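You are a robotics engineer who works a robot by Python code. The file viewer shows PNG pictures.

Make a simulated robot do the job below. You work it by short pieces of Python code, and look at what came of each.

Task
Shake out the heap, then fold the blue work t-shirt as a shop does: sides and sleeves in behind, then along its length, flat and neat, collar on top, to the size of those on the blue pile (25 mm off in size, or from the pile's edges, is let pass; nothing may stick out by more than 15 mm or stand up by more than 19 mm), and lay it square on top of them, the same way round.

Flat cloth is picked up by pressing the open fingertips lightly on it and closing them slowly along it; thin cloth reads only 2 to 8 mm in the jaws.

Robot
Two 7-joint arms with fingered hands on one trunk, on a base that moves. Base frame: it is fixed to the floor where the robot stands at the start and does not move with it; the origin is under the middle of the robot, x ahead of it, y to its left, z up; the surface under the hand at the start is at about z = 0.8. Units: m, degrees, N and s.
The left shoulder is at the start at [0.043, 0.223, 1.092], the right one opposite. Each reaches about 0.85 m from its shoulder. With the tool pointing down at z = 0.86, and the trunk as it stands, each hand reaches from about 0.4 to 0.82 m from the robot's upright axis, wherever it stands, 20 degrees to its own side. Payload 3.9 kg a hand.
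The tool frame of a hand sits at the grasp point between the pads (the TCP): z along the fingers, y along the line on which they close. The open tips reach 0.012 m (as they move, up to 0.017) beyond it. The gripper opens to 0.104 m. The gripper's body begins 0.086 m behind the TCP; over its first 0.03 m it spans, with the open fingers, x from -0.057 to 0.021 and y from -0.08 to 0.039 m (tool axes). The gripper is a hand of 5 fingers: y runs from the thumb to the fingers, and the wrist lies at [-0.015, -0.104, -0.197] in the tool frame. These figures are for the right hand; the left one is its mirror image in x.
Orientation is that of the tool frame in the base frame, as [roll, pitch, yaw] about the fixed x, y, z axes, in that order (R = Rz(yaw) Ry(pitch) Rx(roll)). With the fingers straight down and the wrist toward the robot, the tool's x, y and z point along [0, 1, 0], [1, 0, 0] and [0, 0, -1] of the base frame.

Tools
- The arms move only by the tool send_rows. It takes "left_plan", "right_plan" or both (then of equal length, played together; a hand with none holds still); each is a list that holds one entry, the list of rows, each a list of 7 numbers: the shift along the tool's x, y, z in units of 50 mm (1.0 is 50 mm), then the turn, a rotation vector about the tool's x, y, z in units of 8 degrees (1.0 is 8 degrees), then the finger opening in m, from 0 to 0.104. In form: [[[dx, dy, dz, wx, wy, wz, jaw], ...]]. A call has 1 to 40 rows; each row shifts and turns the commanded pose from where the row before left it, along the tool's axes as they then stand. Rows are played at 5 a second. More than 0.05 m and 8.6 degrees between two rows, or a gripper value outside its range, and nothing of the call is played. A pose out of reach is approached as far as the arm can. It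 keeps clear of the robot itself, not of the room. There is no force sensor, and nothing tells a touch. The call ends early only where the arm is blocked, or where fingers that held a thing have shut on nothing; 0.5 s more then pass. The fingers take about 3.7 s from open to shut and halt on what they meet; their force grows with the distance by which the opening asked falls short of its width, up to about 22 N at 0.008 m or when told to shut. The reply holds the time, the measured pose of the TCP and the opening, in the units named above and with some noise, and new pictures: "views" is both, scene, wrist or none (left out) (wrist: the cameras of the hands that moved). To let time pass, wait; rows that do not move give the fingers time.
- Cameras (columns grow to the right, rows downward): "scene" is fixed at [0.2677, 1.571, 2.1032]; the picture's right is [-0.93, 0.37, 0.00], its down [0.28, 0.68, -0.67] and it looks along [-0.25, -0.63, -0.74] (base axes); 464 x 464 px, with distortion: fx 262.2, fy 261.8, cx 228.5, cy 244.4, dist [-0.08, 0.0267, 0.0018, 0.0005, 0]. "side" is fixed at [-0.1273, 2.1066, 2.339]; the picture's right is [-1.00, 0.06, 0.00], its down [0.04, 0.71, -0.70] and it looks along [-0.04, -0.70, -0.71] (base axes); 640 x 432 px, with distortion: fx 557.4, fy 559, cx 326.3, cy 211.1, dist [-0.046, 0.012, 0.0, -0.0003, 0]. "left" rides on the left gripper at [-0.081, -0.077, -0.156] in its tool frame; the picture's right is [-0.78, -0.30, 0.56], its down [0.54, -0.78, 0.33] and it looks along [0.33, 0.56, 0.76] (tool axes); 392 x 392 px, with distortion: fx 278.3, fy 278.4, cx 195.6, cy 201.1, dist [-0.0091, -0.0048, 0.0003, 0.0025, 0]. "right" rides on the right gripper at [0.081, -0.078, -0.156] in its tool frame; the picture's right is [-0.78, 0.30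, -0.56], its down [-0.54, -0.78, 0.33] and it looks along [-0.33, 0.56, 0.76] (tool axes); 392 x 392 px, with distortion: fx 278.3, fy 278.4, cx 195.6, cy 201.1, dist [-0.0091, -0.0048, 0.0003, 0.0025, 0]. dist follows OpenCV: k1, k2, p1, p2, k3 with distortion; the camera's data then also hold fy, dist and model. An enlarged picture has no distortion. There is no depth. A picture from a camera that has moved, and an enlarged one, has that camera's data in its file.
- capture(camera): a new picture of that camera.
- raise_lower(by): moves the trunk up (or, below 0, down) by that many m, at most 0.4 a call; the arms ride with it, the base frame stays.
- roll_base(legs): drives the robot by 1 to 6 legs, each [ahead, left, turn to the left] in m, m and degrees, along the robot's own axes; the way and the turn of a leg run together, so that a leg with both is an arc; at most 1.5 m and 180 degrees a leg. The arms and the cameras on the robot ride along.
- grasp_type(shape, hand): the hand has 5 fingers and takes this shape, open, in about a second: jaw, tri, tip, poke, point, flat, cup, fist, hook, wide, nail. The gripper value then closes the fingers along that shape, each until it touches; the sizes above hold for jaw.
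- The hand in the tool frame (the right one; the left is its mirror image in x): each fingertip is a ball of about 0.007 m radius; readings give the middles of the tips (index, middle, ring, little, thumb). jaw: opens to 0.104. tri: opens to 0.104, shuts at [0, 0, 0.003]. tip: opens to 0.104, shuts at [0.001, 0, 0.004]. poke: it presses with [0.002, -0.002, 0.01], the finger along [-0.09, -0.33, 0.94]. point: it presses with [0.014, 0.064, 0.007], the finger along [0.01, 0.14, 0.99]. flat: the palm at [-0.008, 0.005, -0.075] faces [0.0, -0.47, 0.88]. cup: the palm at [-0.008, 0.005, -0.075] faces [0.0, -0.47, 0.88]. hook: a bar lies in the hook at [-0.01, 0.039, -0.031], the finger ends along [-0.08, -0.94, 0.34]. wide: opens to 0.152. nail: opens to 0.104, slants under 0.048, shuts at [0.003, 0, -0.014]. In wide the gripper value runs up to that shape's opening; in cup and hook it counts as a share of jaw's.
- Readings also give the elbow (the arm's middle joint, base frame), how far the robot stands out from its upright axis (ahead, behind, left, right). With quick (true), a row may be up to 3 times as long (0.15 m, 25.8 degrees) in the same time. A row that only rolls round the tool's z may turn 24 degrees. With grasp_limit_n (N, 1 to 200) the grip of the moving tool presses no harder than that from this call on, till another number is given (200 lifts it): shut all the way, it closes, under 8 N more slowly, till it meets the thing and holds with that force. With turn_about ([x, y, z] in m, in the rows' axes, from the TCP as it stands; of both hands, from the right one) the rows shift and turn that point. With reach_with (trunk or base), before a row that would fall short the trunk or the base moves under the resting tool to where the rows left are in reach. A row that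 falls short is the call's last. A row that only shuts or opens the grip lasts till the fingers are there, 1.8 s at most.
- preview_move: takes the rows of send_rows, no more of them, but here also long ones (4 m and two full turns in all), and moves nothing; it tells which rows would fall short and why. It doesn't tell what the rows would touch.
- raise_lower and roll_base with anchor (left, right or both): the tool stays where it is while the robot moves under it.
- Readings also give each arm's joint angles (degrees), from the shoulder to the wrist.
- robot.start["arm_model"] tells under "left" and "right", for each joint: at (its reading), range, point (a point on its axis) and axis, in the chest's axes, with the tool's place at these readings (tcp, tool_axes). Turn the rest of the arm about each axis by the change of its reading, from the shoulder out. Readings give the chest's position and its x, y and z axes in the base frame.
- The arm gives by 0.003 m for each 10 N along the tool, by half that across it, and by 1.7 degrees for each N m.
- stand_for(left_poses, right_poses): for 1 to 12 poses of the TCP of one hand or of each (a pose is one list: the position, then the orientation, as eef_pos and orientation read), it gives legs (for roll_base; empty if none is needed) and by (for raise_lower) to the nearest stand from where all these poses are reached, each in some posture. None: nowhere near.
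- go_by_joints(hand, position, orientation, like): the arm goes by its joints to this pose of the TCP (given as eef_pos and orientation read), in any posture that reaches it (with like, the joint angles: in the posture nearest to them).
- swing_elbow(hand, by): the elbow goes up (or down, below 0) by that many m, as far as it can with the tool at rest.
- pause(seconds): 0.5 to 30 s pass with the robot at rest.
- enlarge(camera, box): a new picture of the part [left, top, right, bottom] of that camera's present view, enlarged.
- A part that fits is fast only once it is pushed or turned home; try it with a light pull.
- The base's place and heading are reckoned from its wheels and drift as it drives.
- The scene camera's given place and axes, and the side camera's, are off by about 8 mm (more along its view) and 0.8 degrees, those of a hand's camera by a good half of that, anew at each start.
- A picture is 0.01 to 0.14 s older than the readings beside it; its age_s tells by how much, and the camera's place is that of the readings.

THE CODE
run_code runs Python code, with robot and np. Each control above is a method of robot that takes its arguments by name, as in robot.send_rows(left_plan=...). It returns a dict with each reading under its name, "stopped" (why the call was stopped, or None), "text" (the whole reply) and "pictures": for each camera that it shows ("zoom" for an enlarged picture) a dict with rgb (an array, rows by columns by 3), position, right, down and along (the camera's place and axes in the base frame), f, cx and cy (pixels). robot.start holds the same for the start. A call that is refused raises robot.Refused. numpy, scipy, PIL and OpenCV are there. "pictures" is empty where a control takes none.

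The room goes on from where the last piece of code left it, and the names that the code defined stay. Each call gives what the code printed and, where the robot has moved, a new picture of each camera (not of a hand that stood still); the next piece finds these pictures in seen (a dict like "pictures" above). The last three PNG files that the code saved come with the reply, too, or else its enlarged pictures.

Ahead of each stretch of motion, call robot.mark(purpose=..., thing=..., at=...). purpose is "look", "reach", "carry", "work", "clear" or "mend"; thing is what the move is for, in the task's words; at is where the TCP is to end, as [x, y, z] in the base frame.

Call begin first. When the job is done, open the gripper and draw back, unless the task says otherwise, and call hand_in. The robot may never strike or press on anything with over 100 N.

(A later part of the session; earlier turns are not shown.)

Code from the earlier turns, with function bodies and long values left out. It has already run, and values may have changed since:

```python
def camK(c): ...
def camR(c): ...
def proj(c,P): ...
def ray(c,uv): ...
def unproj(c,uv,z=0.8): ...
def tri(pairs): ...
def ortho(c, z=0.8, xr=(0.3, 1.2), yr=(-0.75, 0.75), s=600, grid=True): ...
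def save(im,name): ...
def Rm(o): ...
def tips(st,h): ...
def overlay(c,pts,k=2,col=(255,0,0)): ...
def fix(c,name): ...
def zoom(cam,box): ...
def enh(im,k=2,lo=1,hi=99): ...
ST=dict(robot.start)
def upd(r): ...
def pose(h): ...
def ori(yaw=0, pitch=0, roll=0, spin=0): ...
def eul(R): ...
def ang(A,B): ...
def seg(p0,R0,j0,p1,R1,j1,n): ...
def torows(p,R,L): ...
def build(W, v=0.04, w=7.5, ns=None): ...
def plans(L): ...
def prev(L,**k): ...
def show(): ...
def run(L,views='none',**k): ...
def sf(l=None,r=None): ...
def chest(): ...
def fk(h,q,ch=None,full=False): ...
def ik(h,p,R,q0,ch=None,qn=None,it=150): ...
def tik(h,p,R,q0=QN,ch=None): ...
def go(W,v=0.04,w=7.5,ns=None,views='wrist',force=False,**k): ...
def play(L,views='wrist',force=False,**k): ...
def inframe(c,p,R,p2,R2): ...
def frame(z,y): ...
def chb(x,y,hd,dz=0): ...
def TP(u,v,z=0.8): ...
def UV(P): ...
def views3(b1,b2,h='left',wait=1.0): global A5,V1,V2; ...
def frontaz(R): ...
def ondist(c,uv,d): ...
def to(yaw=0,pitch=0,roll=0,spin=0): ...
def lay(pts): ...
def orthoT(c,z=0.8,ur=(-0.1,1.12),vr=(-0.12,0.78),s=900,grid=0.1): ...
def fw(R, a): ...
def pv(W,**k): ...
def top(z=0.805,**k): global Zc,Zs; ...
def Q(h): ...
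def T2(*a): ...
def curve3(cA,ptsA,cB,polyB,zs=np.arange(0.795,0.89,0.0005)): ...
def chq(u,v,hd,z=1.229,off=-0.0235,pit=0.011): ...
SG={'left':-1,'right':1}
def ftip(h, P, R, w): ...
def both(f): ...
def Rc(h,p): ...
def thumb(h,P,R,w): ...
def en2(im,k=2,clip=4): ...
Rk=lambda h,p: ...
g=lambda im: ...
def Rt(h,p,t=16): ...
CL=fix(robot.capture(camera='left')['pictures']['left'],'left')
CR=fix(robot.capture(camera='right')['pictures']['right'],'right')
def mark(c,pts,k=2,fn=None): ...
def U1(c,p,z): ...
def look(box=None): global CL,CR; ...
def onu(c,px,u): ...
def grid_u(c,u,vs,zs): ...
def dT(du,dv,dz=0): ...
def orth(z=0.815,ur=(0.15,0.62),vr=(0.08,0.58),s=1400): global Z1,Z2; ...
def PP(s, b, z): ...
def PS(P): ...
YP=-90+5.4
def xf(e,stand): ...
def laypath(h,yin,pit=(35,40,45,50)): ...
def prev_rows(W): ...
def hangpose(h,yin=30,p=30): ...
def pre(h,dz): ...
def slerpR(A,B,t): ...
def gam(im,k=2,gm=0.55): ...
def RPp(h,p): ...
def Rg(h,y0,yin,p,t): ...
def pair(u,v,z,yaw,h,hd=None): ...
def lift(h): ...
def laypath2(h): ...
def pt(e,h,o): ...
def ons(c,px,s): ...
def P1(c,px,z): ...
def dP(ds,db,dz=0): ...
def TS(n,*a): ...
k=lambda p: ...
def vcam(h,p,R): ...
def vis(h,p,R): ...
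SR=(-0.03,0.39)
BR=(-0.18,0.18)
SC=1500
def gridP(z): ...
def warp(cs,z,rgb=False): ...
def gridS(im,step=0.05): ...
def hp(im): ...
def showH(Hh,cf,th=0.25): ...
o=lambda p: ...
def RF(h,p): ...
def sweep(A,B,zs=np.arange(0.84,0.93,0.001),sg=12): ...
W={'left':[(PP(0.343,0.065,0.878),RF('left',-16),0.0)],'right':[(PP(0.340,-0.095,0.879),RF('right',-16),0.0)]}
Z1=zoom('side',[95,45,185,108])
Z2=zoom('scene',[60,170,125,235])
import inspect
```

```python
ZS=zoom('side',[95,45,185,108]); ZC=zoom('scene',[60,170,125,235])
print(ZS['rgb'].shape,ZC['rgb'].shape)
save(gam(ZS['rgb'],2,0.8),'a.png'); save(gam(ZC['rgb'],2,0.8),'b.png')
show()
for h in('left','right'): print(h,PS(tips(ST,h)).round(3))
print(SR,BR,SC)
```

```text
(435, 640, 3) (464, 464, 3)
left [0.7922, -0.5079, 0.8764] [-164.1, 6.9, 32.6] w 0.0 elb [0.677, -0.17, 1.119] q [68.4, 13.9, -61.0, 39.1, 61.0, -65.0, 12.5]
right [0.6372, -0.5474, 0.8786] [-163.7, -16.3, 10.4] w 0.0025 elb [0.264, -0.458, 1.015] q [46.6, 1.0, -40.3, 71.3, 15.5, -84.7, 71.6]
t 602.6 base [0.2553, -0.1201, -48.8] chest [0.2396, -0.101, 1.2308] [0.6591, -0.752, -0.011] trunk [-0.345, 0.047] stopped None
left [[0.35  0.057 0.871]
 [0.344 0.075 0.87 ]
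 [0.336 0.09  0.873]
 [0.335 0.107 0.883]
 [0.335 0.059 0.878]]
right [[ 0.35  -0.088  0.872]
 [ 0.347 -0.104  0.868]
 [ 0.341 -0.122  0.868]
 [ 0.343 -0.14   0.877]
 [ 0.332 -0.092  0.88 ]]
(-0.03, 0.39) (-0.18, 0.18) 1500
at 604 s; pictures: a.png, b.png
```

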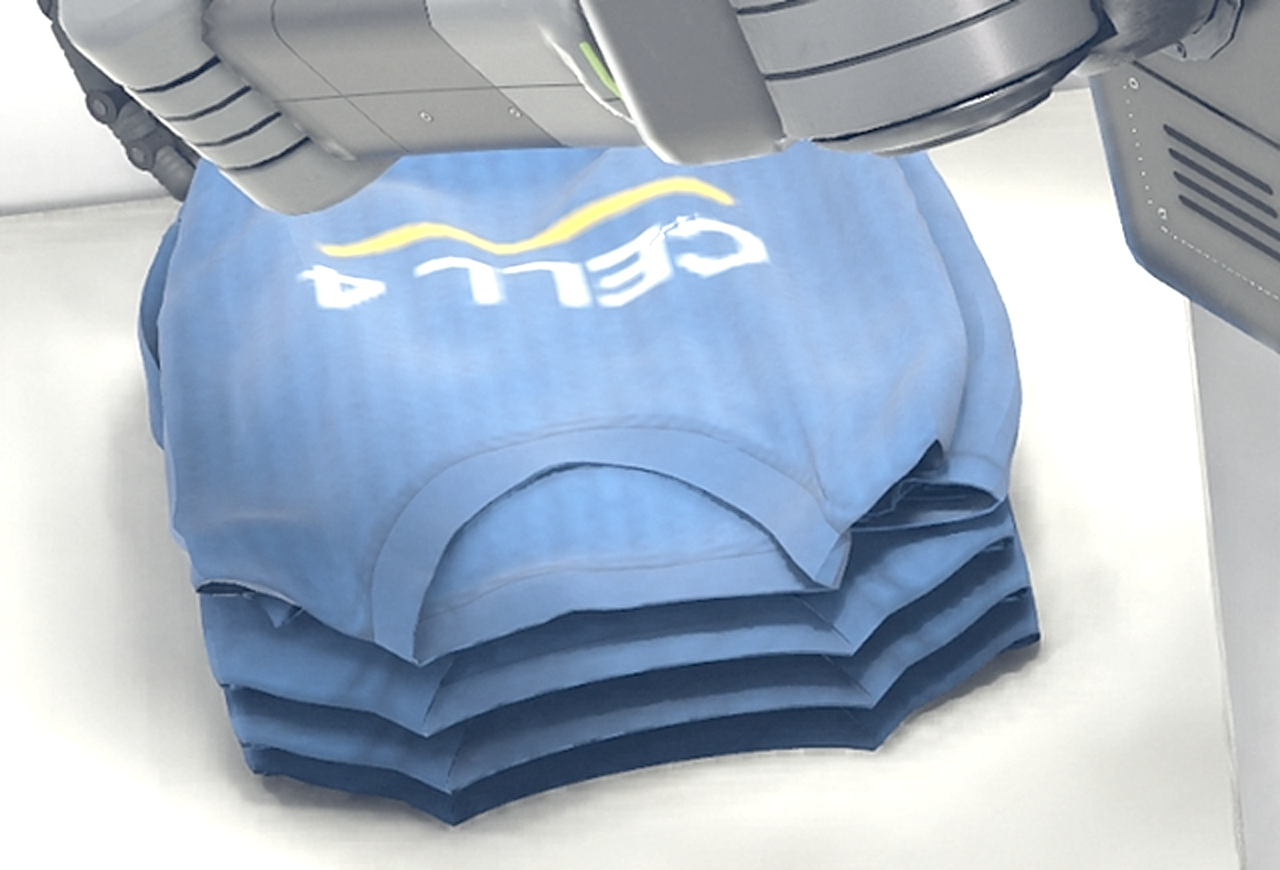

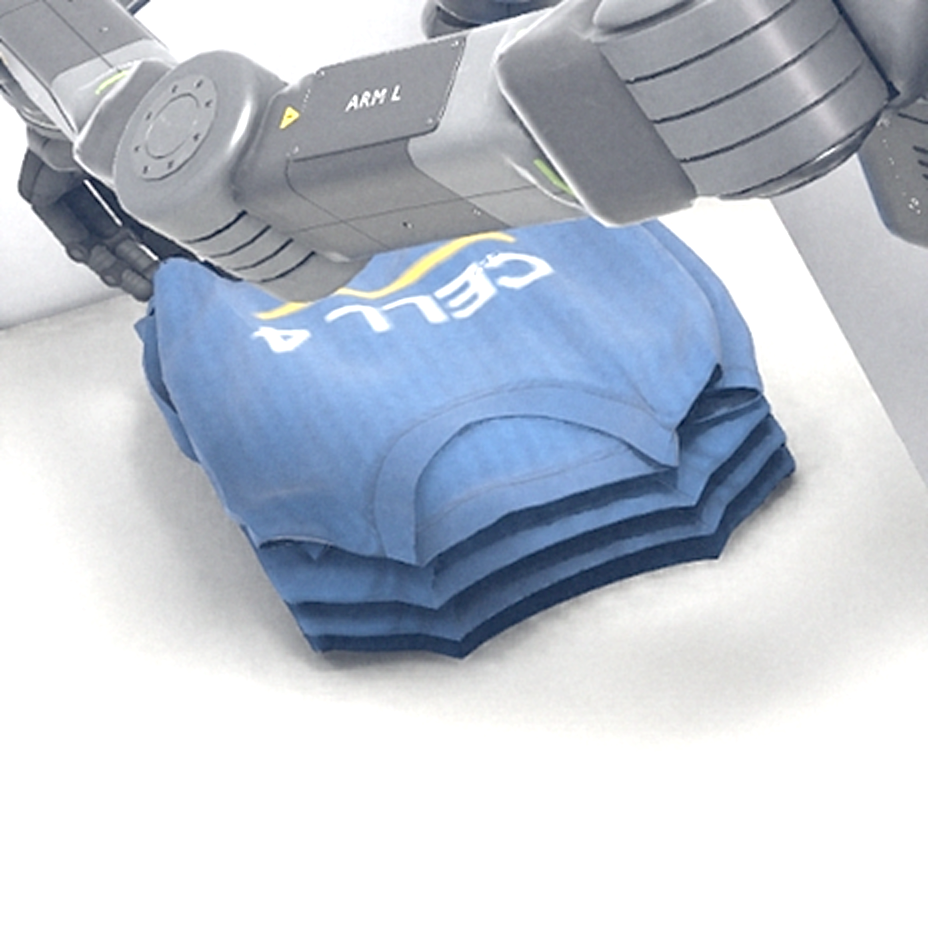

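```python
print(UV(PP(0.36,0.1,0.86)),UV(PP(0.36,-0.14,0.86)))
P0={h:pose(h) for h in SG}
robot.mark(purpose='clear',thing='blue work t-shirt',at=list(map(float,P0['left'][0]+dP(0,0,0.07))))
W={h:[(P0[h][0]+dP(0.001,0,0.001),None,0.016),(P0[h][0]+dP(0.003,0,0.012),None,0.022),(P0[h][0]+dP(0.002,0,0.04),None,0.024),(P0[h][0]+dP(-0.005,0,0.07),None,0.024)] for h in SG}
r=go(W,v=0.012,ns=[3,2,2,2],views='none')
show(); look()
ZS=zoom('side',[95,45,185,108]); save(gam(ZS['rgb'],2,0.8),'a.png')
```

```text
[[0.99822425 0.32368641 0.86      ]] [[1.0207929  0.08493504 0.86      ]]
left [0.7921, -0.5031, 0.9461] [-164.2, 6.8, 32.5] w 0.0244 elb [0.697, -0.155, 1.145] q [73.0, 18.3, -61.5, 48.7, 62.8, -72.9, 17.5]
right [0.6355, -0.5432, 0.9482] [-163.8, -16.2, 10.4] w 0.0234 elb [0.273, -0.476, 1.04] q [52.1, 2.0, -40.6, 77.4, 19.6, -94.3, 73.6]
t 607.5 base [0.2553, -0.1201, -48.8] chest [0.2401, -0.1014, 1.231] [0.6591, -0.752, -0.0114] trunk [-0.345, 0.047] stopped None
left [0.7921, -0.5031, 0.9461] [-164.2, 6.8, 32.5] w 0.0244 elb [0.697, -0.155, 1.145] q [73.0, 18.3, -61.5, 48.7, 62.8, -72.9, 17.5]
right [0.6355, -0.5432, 0.9482] [-163.8, -16.2, 10.4] w 0.0234 elb [0.273, -0.476, 1.04] q [52.1, 2.0, -40.6, 77.4, 19.6, -94.3, 73.6]
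t 607.5 base [0.2553, -0.1201, -48.8] chest [0.2401, -0.1014, 1.231] [0.6591, -0.752, -0.0114] trunk [-0.345, 0.047] stopped None
at 608 s; pictures: scene, right, left, side, w.png, a.png
```

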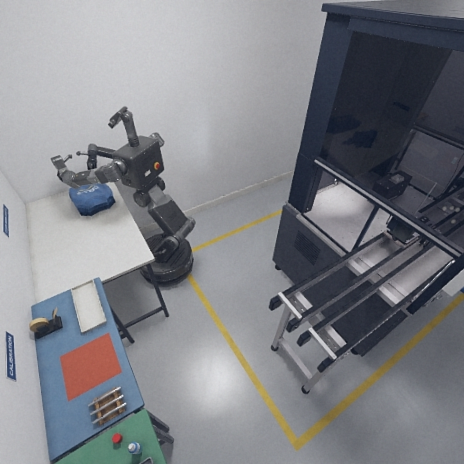

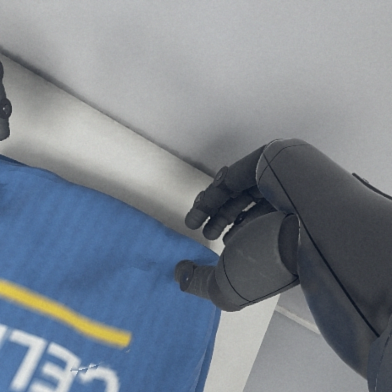

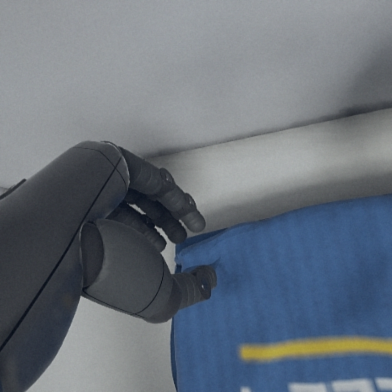

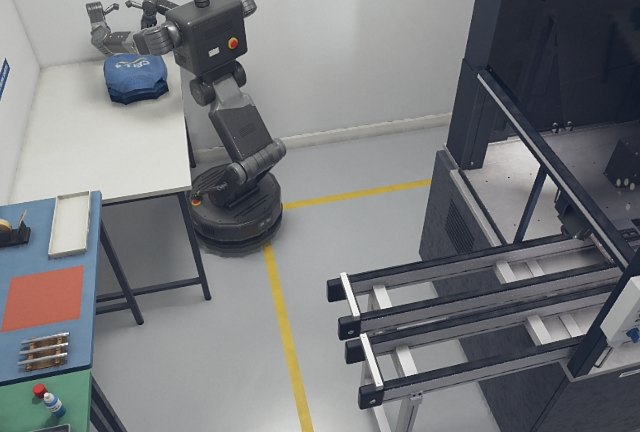

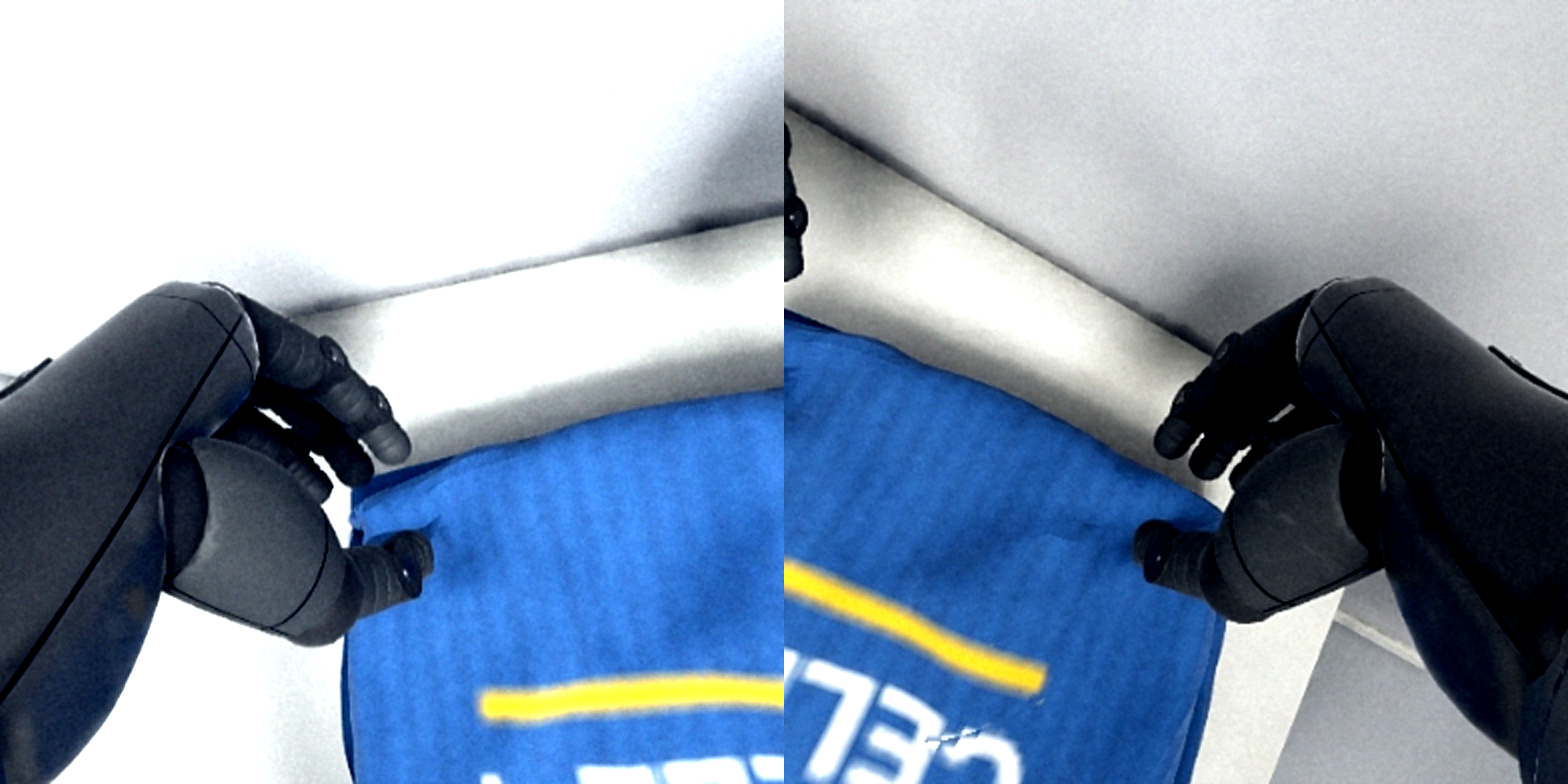

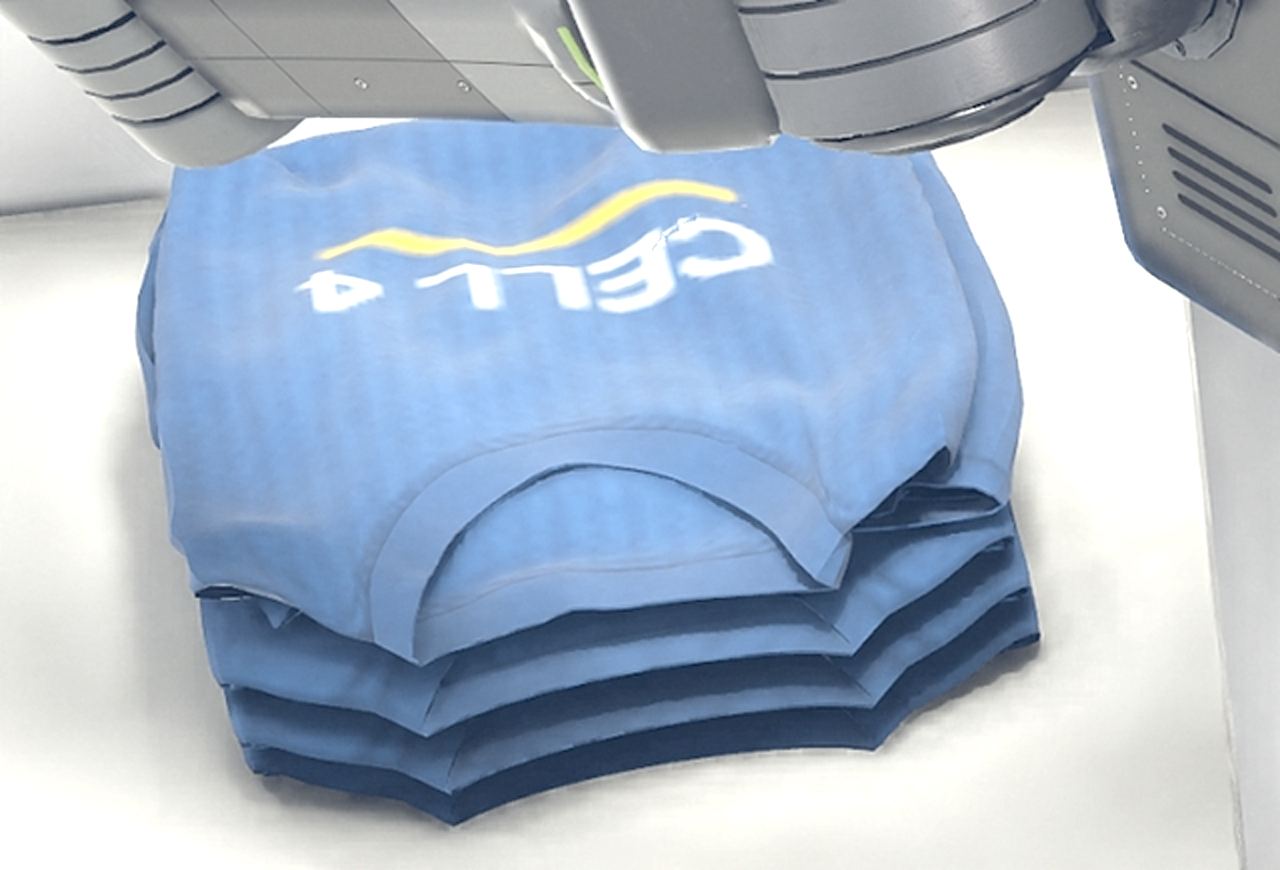

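```python
F1=(CL,CR)
for h,c in(('left',CL),('right',CR)):
    print(h,PS(c['position']).round(3),(PS(np.array(c['position'])+np.array(c['along']))-PS(c['position'])).round(2))
print(PS(np.array(ST['chest position'])))
```

```text
left [[ 0.325 -0.002  1.125]] [[ 0.25  0.31 -0.92]]
right [[ 0.307 -0.063  1.135]] [[ 0.31 -0.1  -0.94]]
[[-0.1962869  -0.35834211  1.231     ]]
at 608 s; pictures: none, as the robot has not moved
```

```python
H1,c1=sweep([CL],[CR],sg=10)
a,_=warp([CL],0.88); b,_=warp([CR],0.88)
save(np.vstack([np.hstack([gridS(enh(a.astype(np.uint8),1)),gridS(enh(b.astype(np.uint8),1))]),np.hstack([showH(H1,c1),showH(H1,c1,0.1)])]),'a.png')
```

```text
at 608 s; pictures: a.png
```

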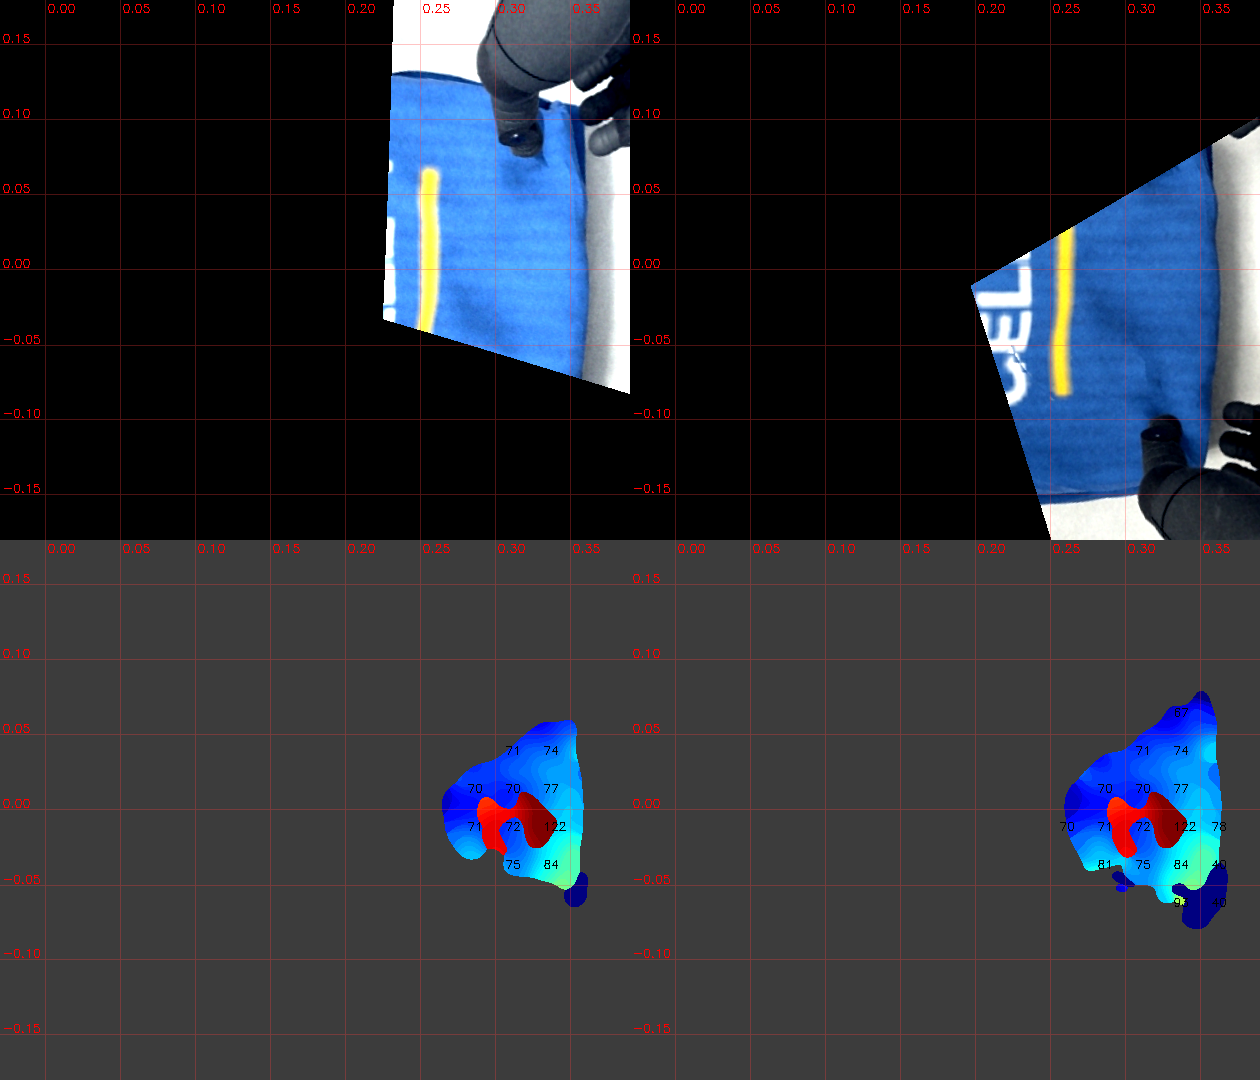

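```python
W={'left':[(PP(0.11,0.17,0.98),RF('left',-16),0.02)],'right':[(PP(0.12,-0.175,0.98),RF('right',-16),0.02)]}
pv(W)
for h in SG:
    c=vcam(h,*W[h][0][:2]); print(h,PS(c['position']).round(3), proj(c,[PP(0,0.13*SG['left']*SG[h],0.87),PP(0.36,0.13*SG['left']*SG[h],0.87),PP(0,0,0.87),PP(0.36,0,0.87)]).round(0))
```

```text
['every row is in reach']
left [[0.097 0.102 1.159]] [[301. 365.]
 [221.  41.]
 [476. 352.]
 [335. -10.]]
right [[ 0.092 -0.143  1.168]] [[ 76. 363.]
 [214.  72.]
 [-63. 308.]
 [121.  26.]]
at 608 s; pictures: scene, side
```

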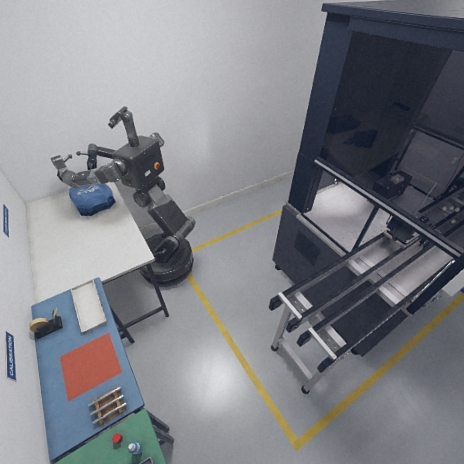

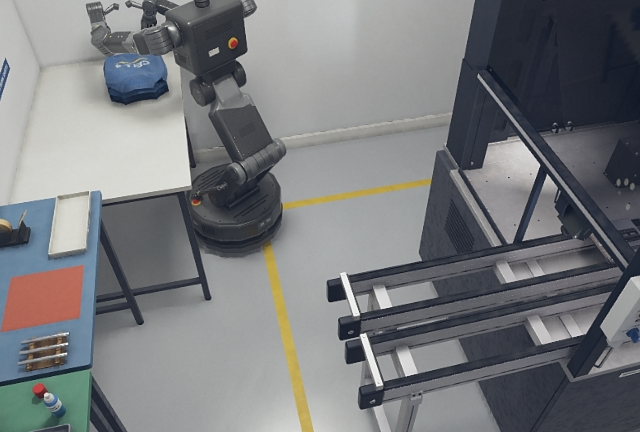

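```python
robot.mark(purpose='reach',thing='long sides of the folded blue t-shirt',at=list(map(float,PP(0.12,-0.175,0.98))))
go({'left':[(PP(0.13,0.115,0.98),None,0.02)],'right':[(PP(0.135,-0.12,0.98),None,0.02)]},views='none'); look(); A1=(CL,CR)
go(W,views='none'); look(); A2=(CL,CR)
HL,cl=sweep([A1[0]],[A2[0]],sg=10); HR,cr=sweep([A1[1]],[A2[1]],sg=10)
a,_=warp([A2[0],A1[0]],0.875); b,_=warp([A2[1],A1[1]],0.875)
save(np.vstack([np.hstack([gridS(enh(a.astype(np.uint8),1)),gridS(enh(b.astype(np.uint8),1))]),np.hstack([showH(HL,cl),showH(HR,cr)])]),'a.png')
```

```text
left [0.7835, -0.2876, 0.9805] [-163.8, 6.5, 32.5] w 0.0214 elb [0.744, 0.067, 1.144] q [60.0, 57.6, -54.7, 100.1, 71.5, -79.7, 28.6]
right [0.5587, -0.3554, 0.9801] [-163.8, -16.2, 10.5] w 0.0209 elb [0.264, -0.52, 1.088] q [63.8, 9.3, -73.0, 112.6, 41.3, -108.1, 120.1]
t 609.9 base [0.2553, -0.1201, -48.8] chest [0.2401, -0.0995, 1.2301] [0.6591, -0.7519, -0.0106] trunk [-0.345, 0.047] stopped None
left [0.8309, -0.2554, 0.9807] [-164.1, 7.0, 32.5] w 0.0216 elb [0.742, 0.09, 1.153] q [59.1, 61.8, -52.9, 93.8, 76.1, -77.3, 18.7]
right [0.5013, -0.3571, 0.9807] [-163.1, -16.1, 10.7] w 0.0209 elb [0.228, -0.558, 1.125] q [70.6, 18.6, -80.6, 124.8, 49.4, -104.3, 130.2]
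t 611.7 base [0.2553, -0.1201, -48.8] chest [0.2399, -0.0996, 1.2302] [0.6591, -0.752, -0.0105] trunk [-0.345, 0.047] stopped None
at 612 s; pictures: scene, right, left, side, w.png, a.png
```

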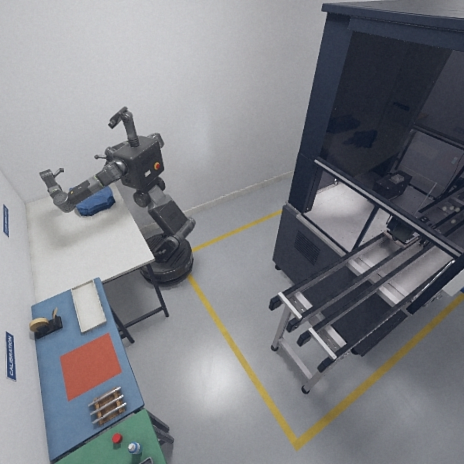

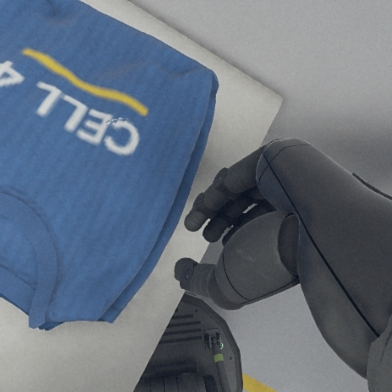

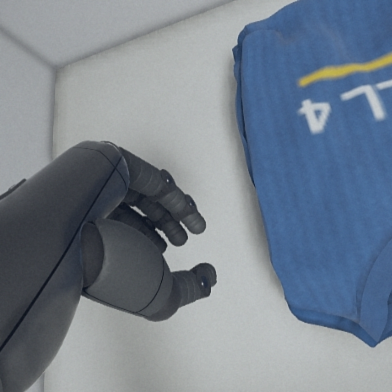

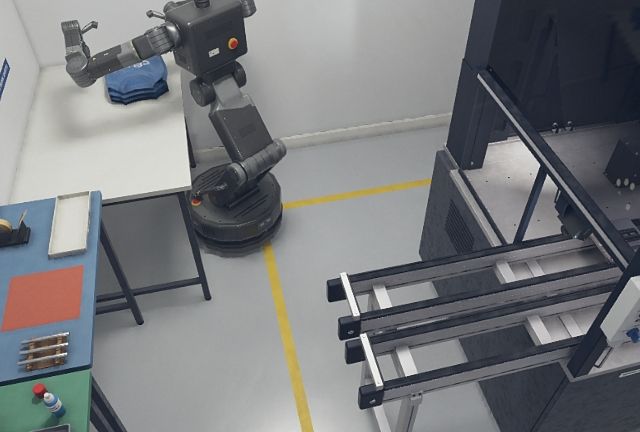

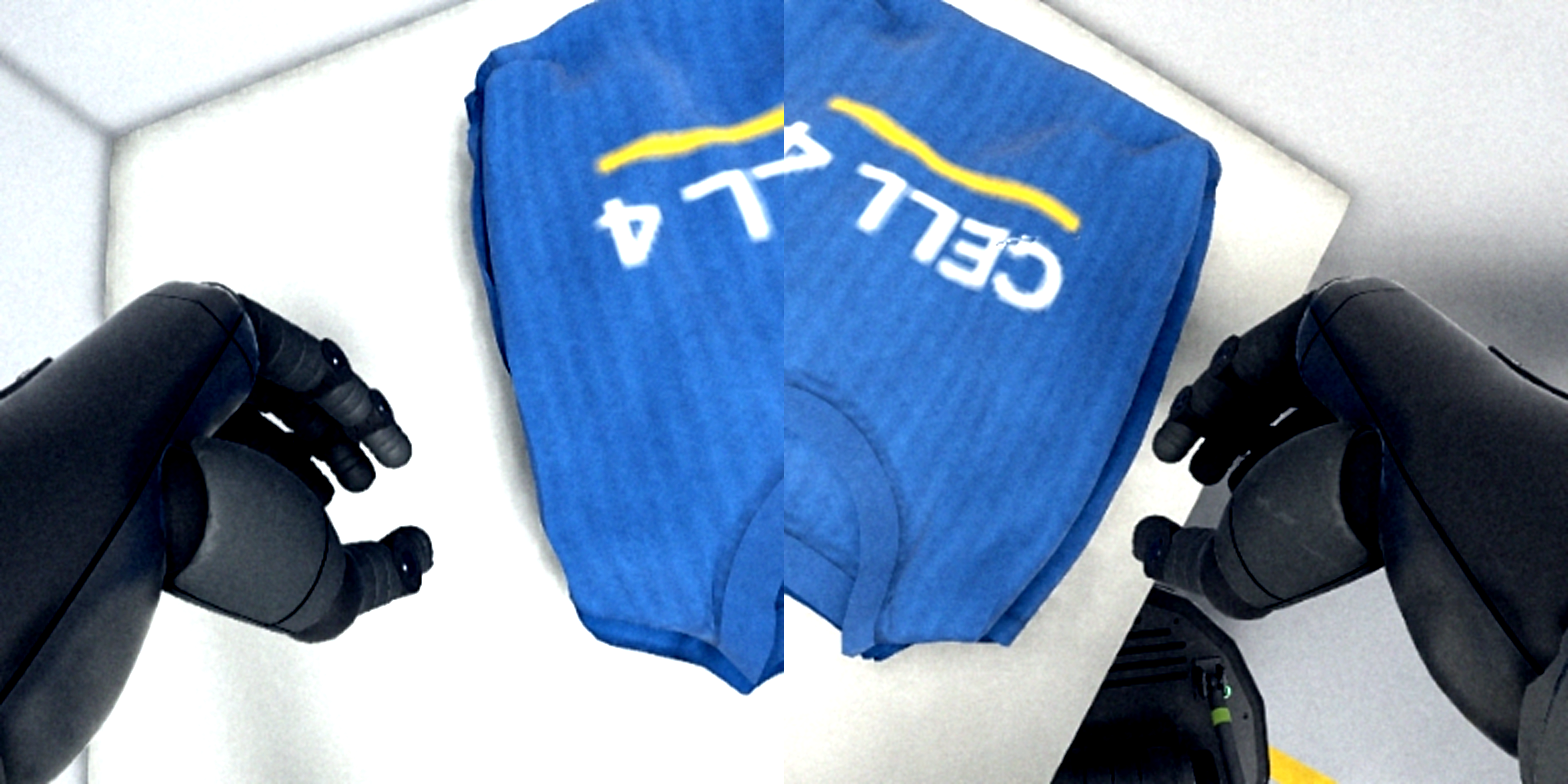

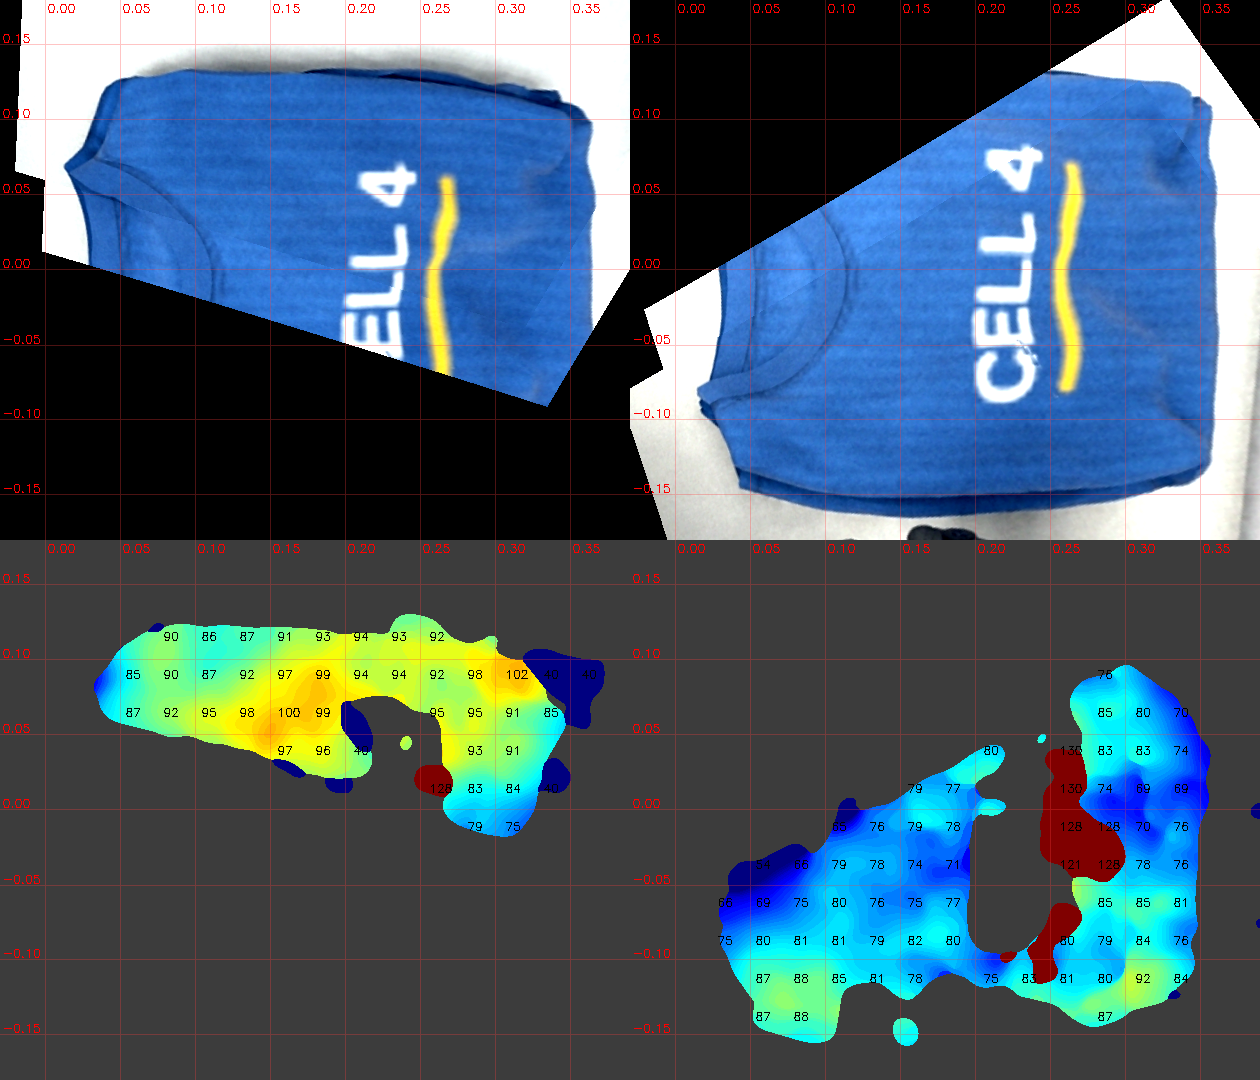

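```python
ZL=[zoom('left',b) for b in([200,0,392,192],[200,170,392,362])]
ZR=[zoom('right',b) for b in([80,40,260,220],[0,170,190,360])]
save(np.vstack([np.hstack([enh(z['rgb'],2) for z in ZL]),np.hstack([enh(z['rgb'],2) for z in ZR])]),'a.png')
ZS=zoom('side',[95,45,185,108]); ZC=zoom('scene',[60,170,125,235])
save(gam(ZS['rgb'],2,0.8),'b.png'); save(gam(ZC['rgb'],2,0.8),'c.png')
```

```text
at 612 s; pictures: a.png, b.png, c.png
```

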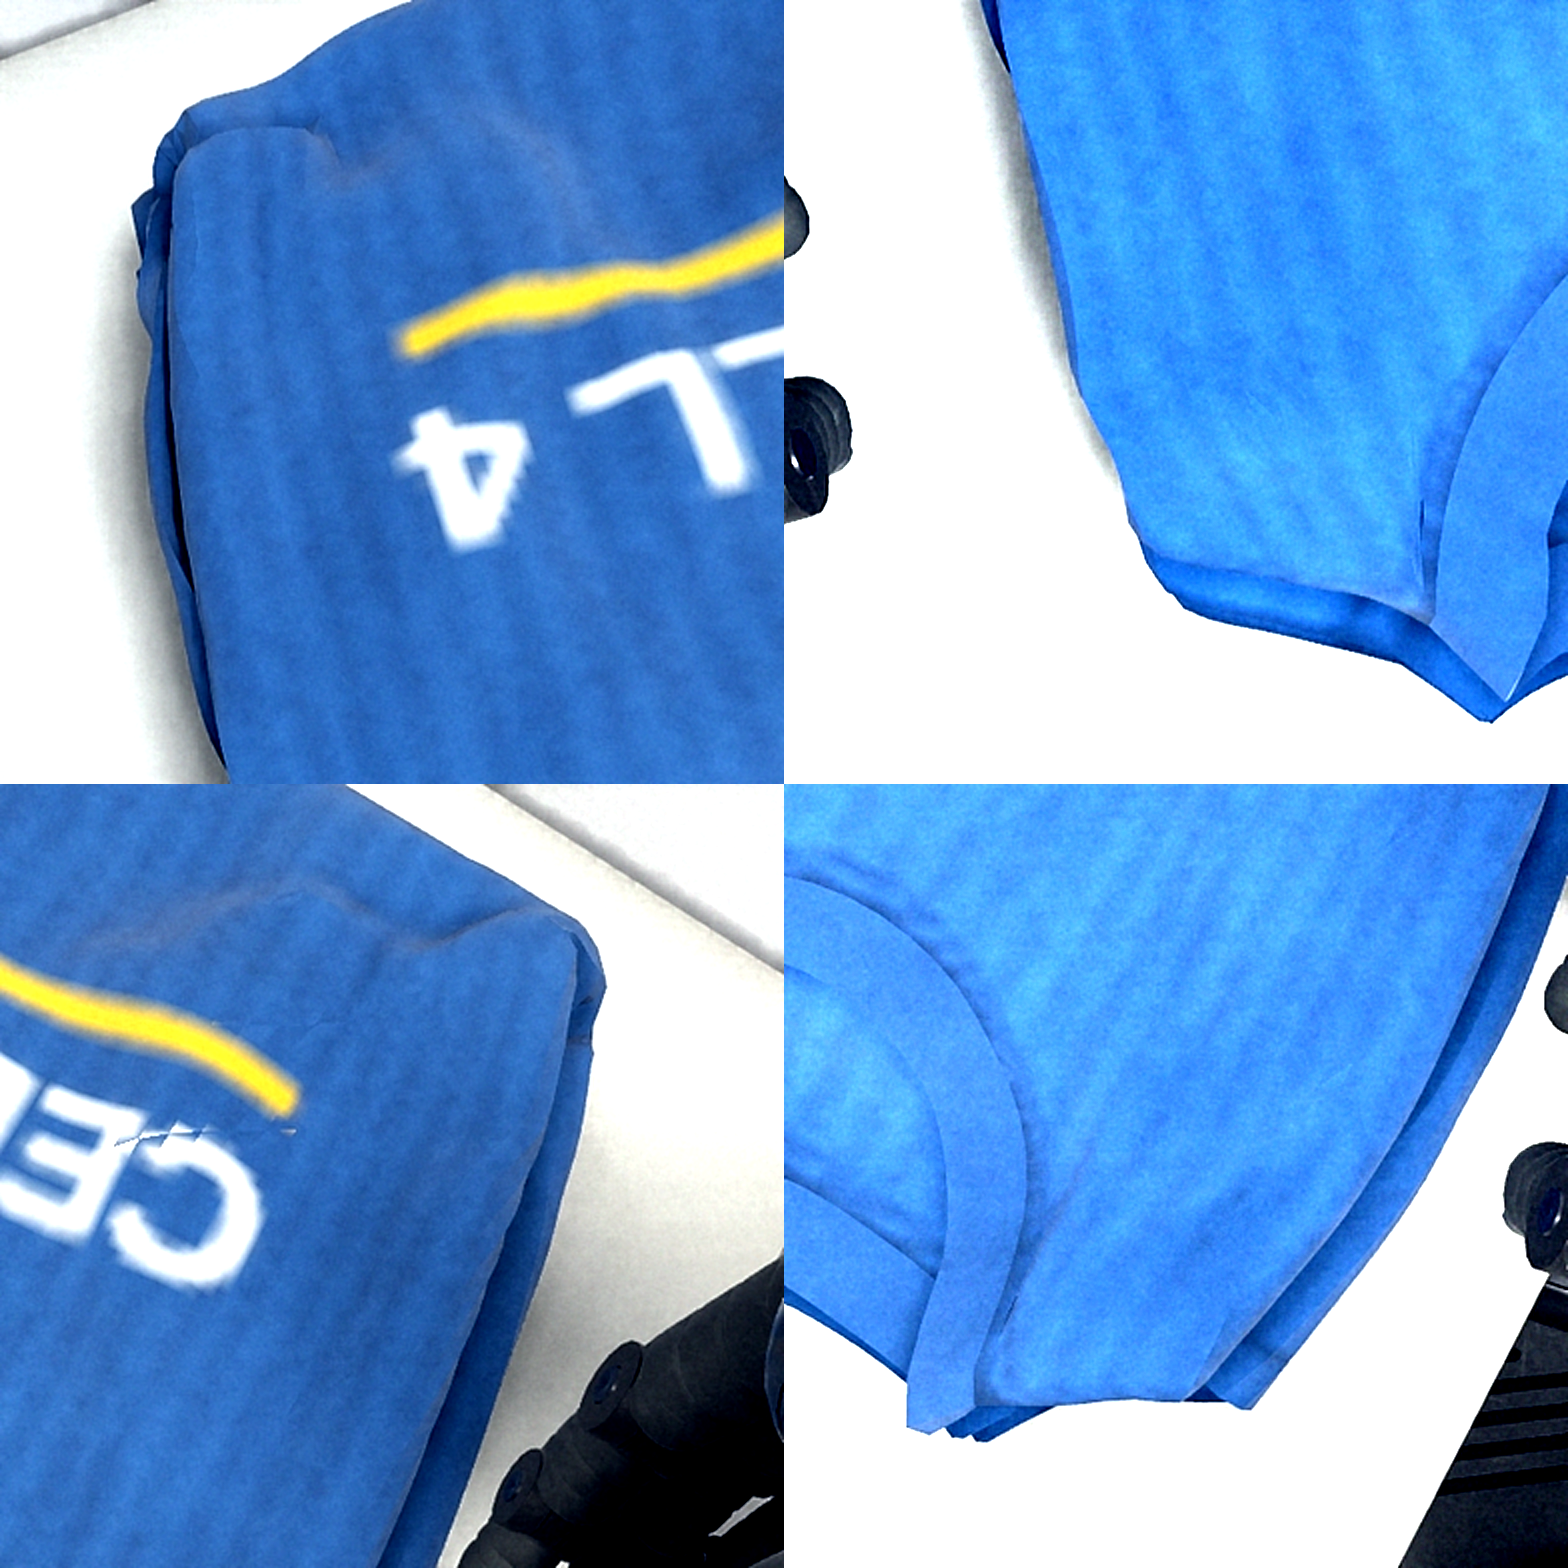

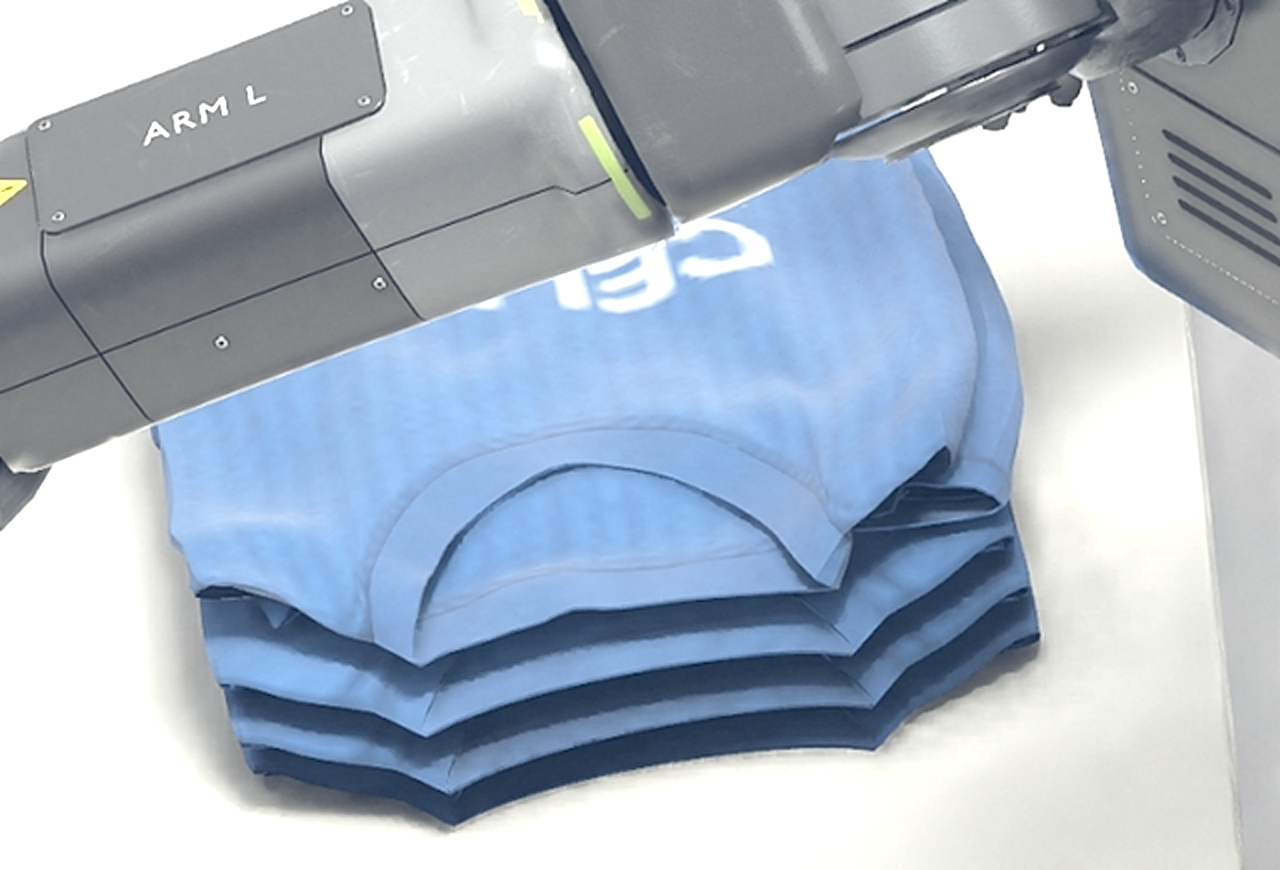

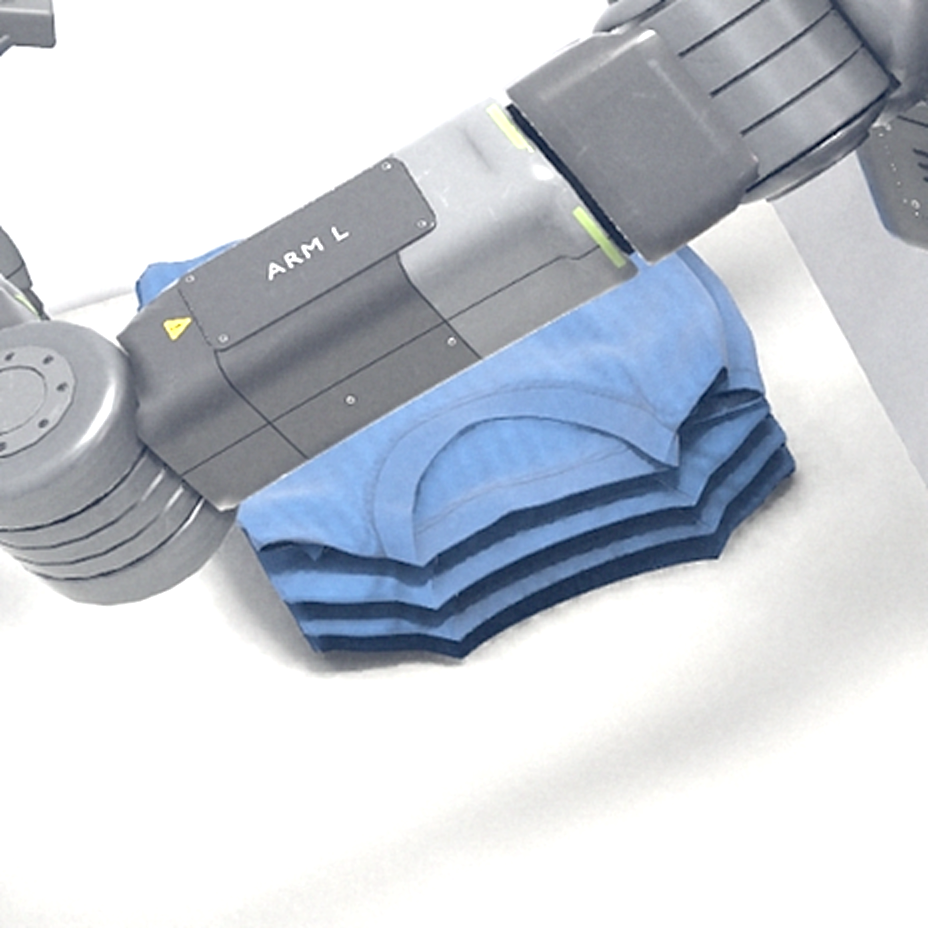

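```python
print(SG)
RN=Rg('right',YP,88,28,0)
def fback(h,s,b,z,R,w=0.0):  # middle fingertip centre at (s,b,z)
    return (PP(s,b,z)-R@np.array([-0.011*SG[h],w/2+0.007,0.004]),R,w)
W={'right':[(PP(0.15,-0.215,0.93),slerpR(pose('right')[1],RN,0.8),0.0),fback('right',0.16,-0.195,0.868,RN)]}
pv(W)
robot.mark(purpose='reach',thing='near side fold of the blue t-shirt',at=list(map(float,W['right'][-1][0])))
r=go(W,views='none'); look()
print(PS(tips(ST,'right')).round(3),PS(CR['position']).round(3))
save(gam(CR['rgb'],3,0.7),'a.png')
```

```text
{'left': -1, 'right': 1}
['every row is in reach']
left [0.8305, -0.2555, 0.9809] [-164.1, 7.0, 32.5] w 0.0216 elb [0.742, 0.09, 1.153] q [58.9, 61.8, -52.9, 93.7, 76.1, -77.1, 18.6]
right [0.4818, -0.3914, 0.8675] [151.9, 0.0, 103.7] w 0.0 elb [0.055, -0.578, 1.108] q [60.0, 47.7, -103.5, 117.8, -16.7, -16.4, 76.1]
t 615.0 base [0.2553, -0.1201, -48.8] chest [0.2388, -0.0998, 1.2311] [0.6591, -0.752, -0.0098] trunk [-0.345, 0.047] stopped None
[[ 0.141 -0.197  0.866]
 [ 0.159 -0.2    0.866]
 [ 0.177 -0.2    0.869]
 [ 0.191 -0.205  0.881]
 [ 0.147 -0.206  0.864]] [[ 0.062 -0.343  0.968]]
at 615 s; pictures: scene, right, side, w.png, a.png
```

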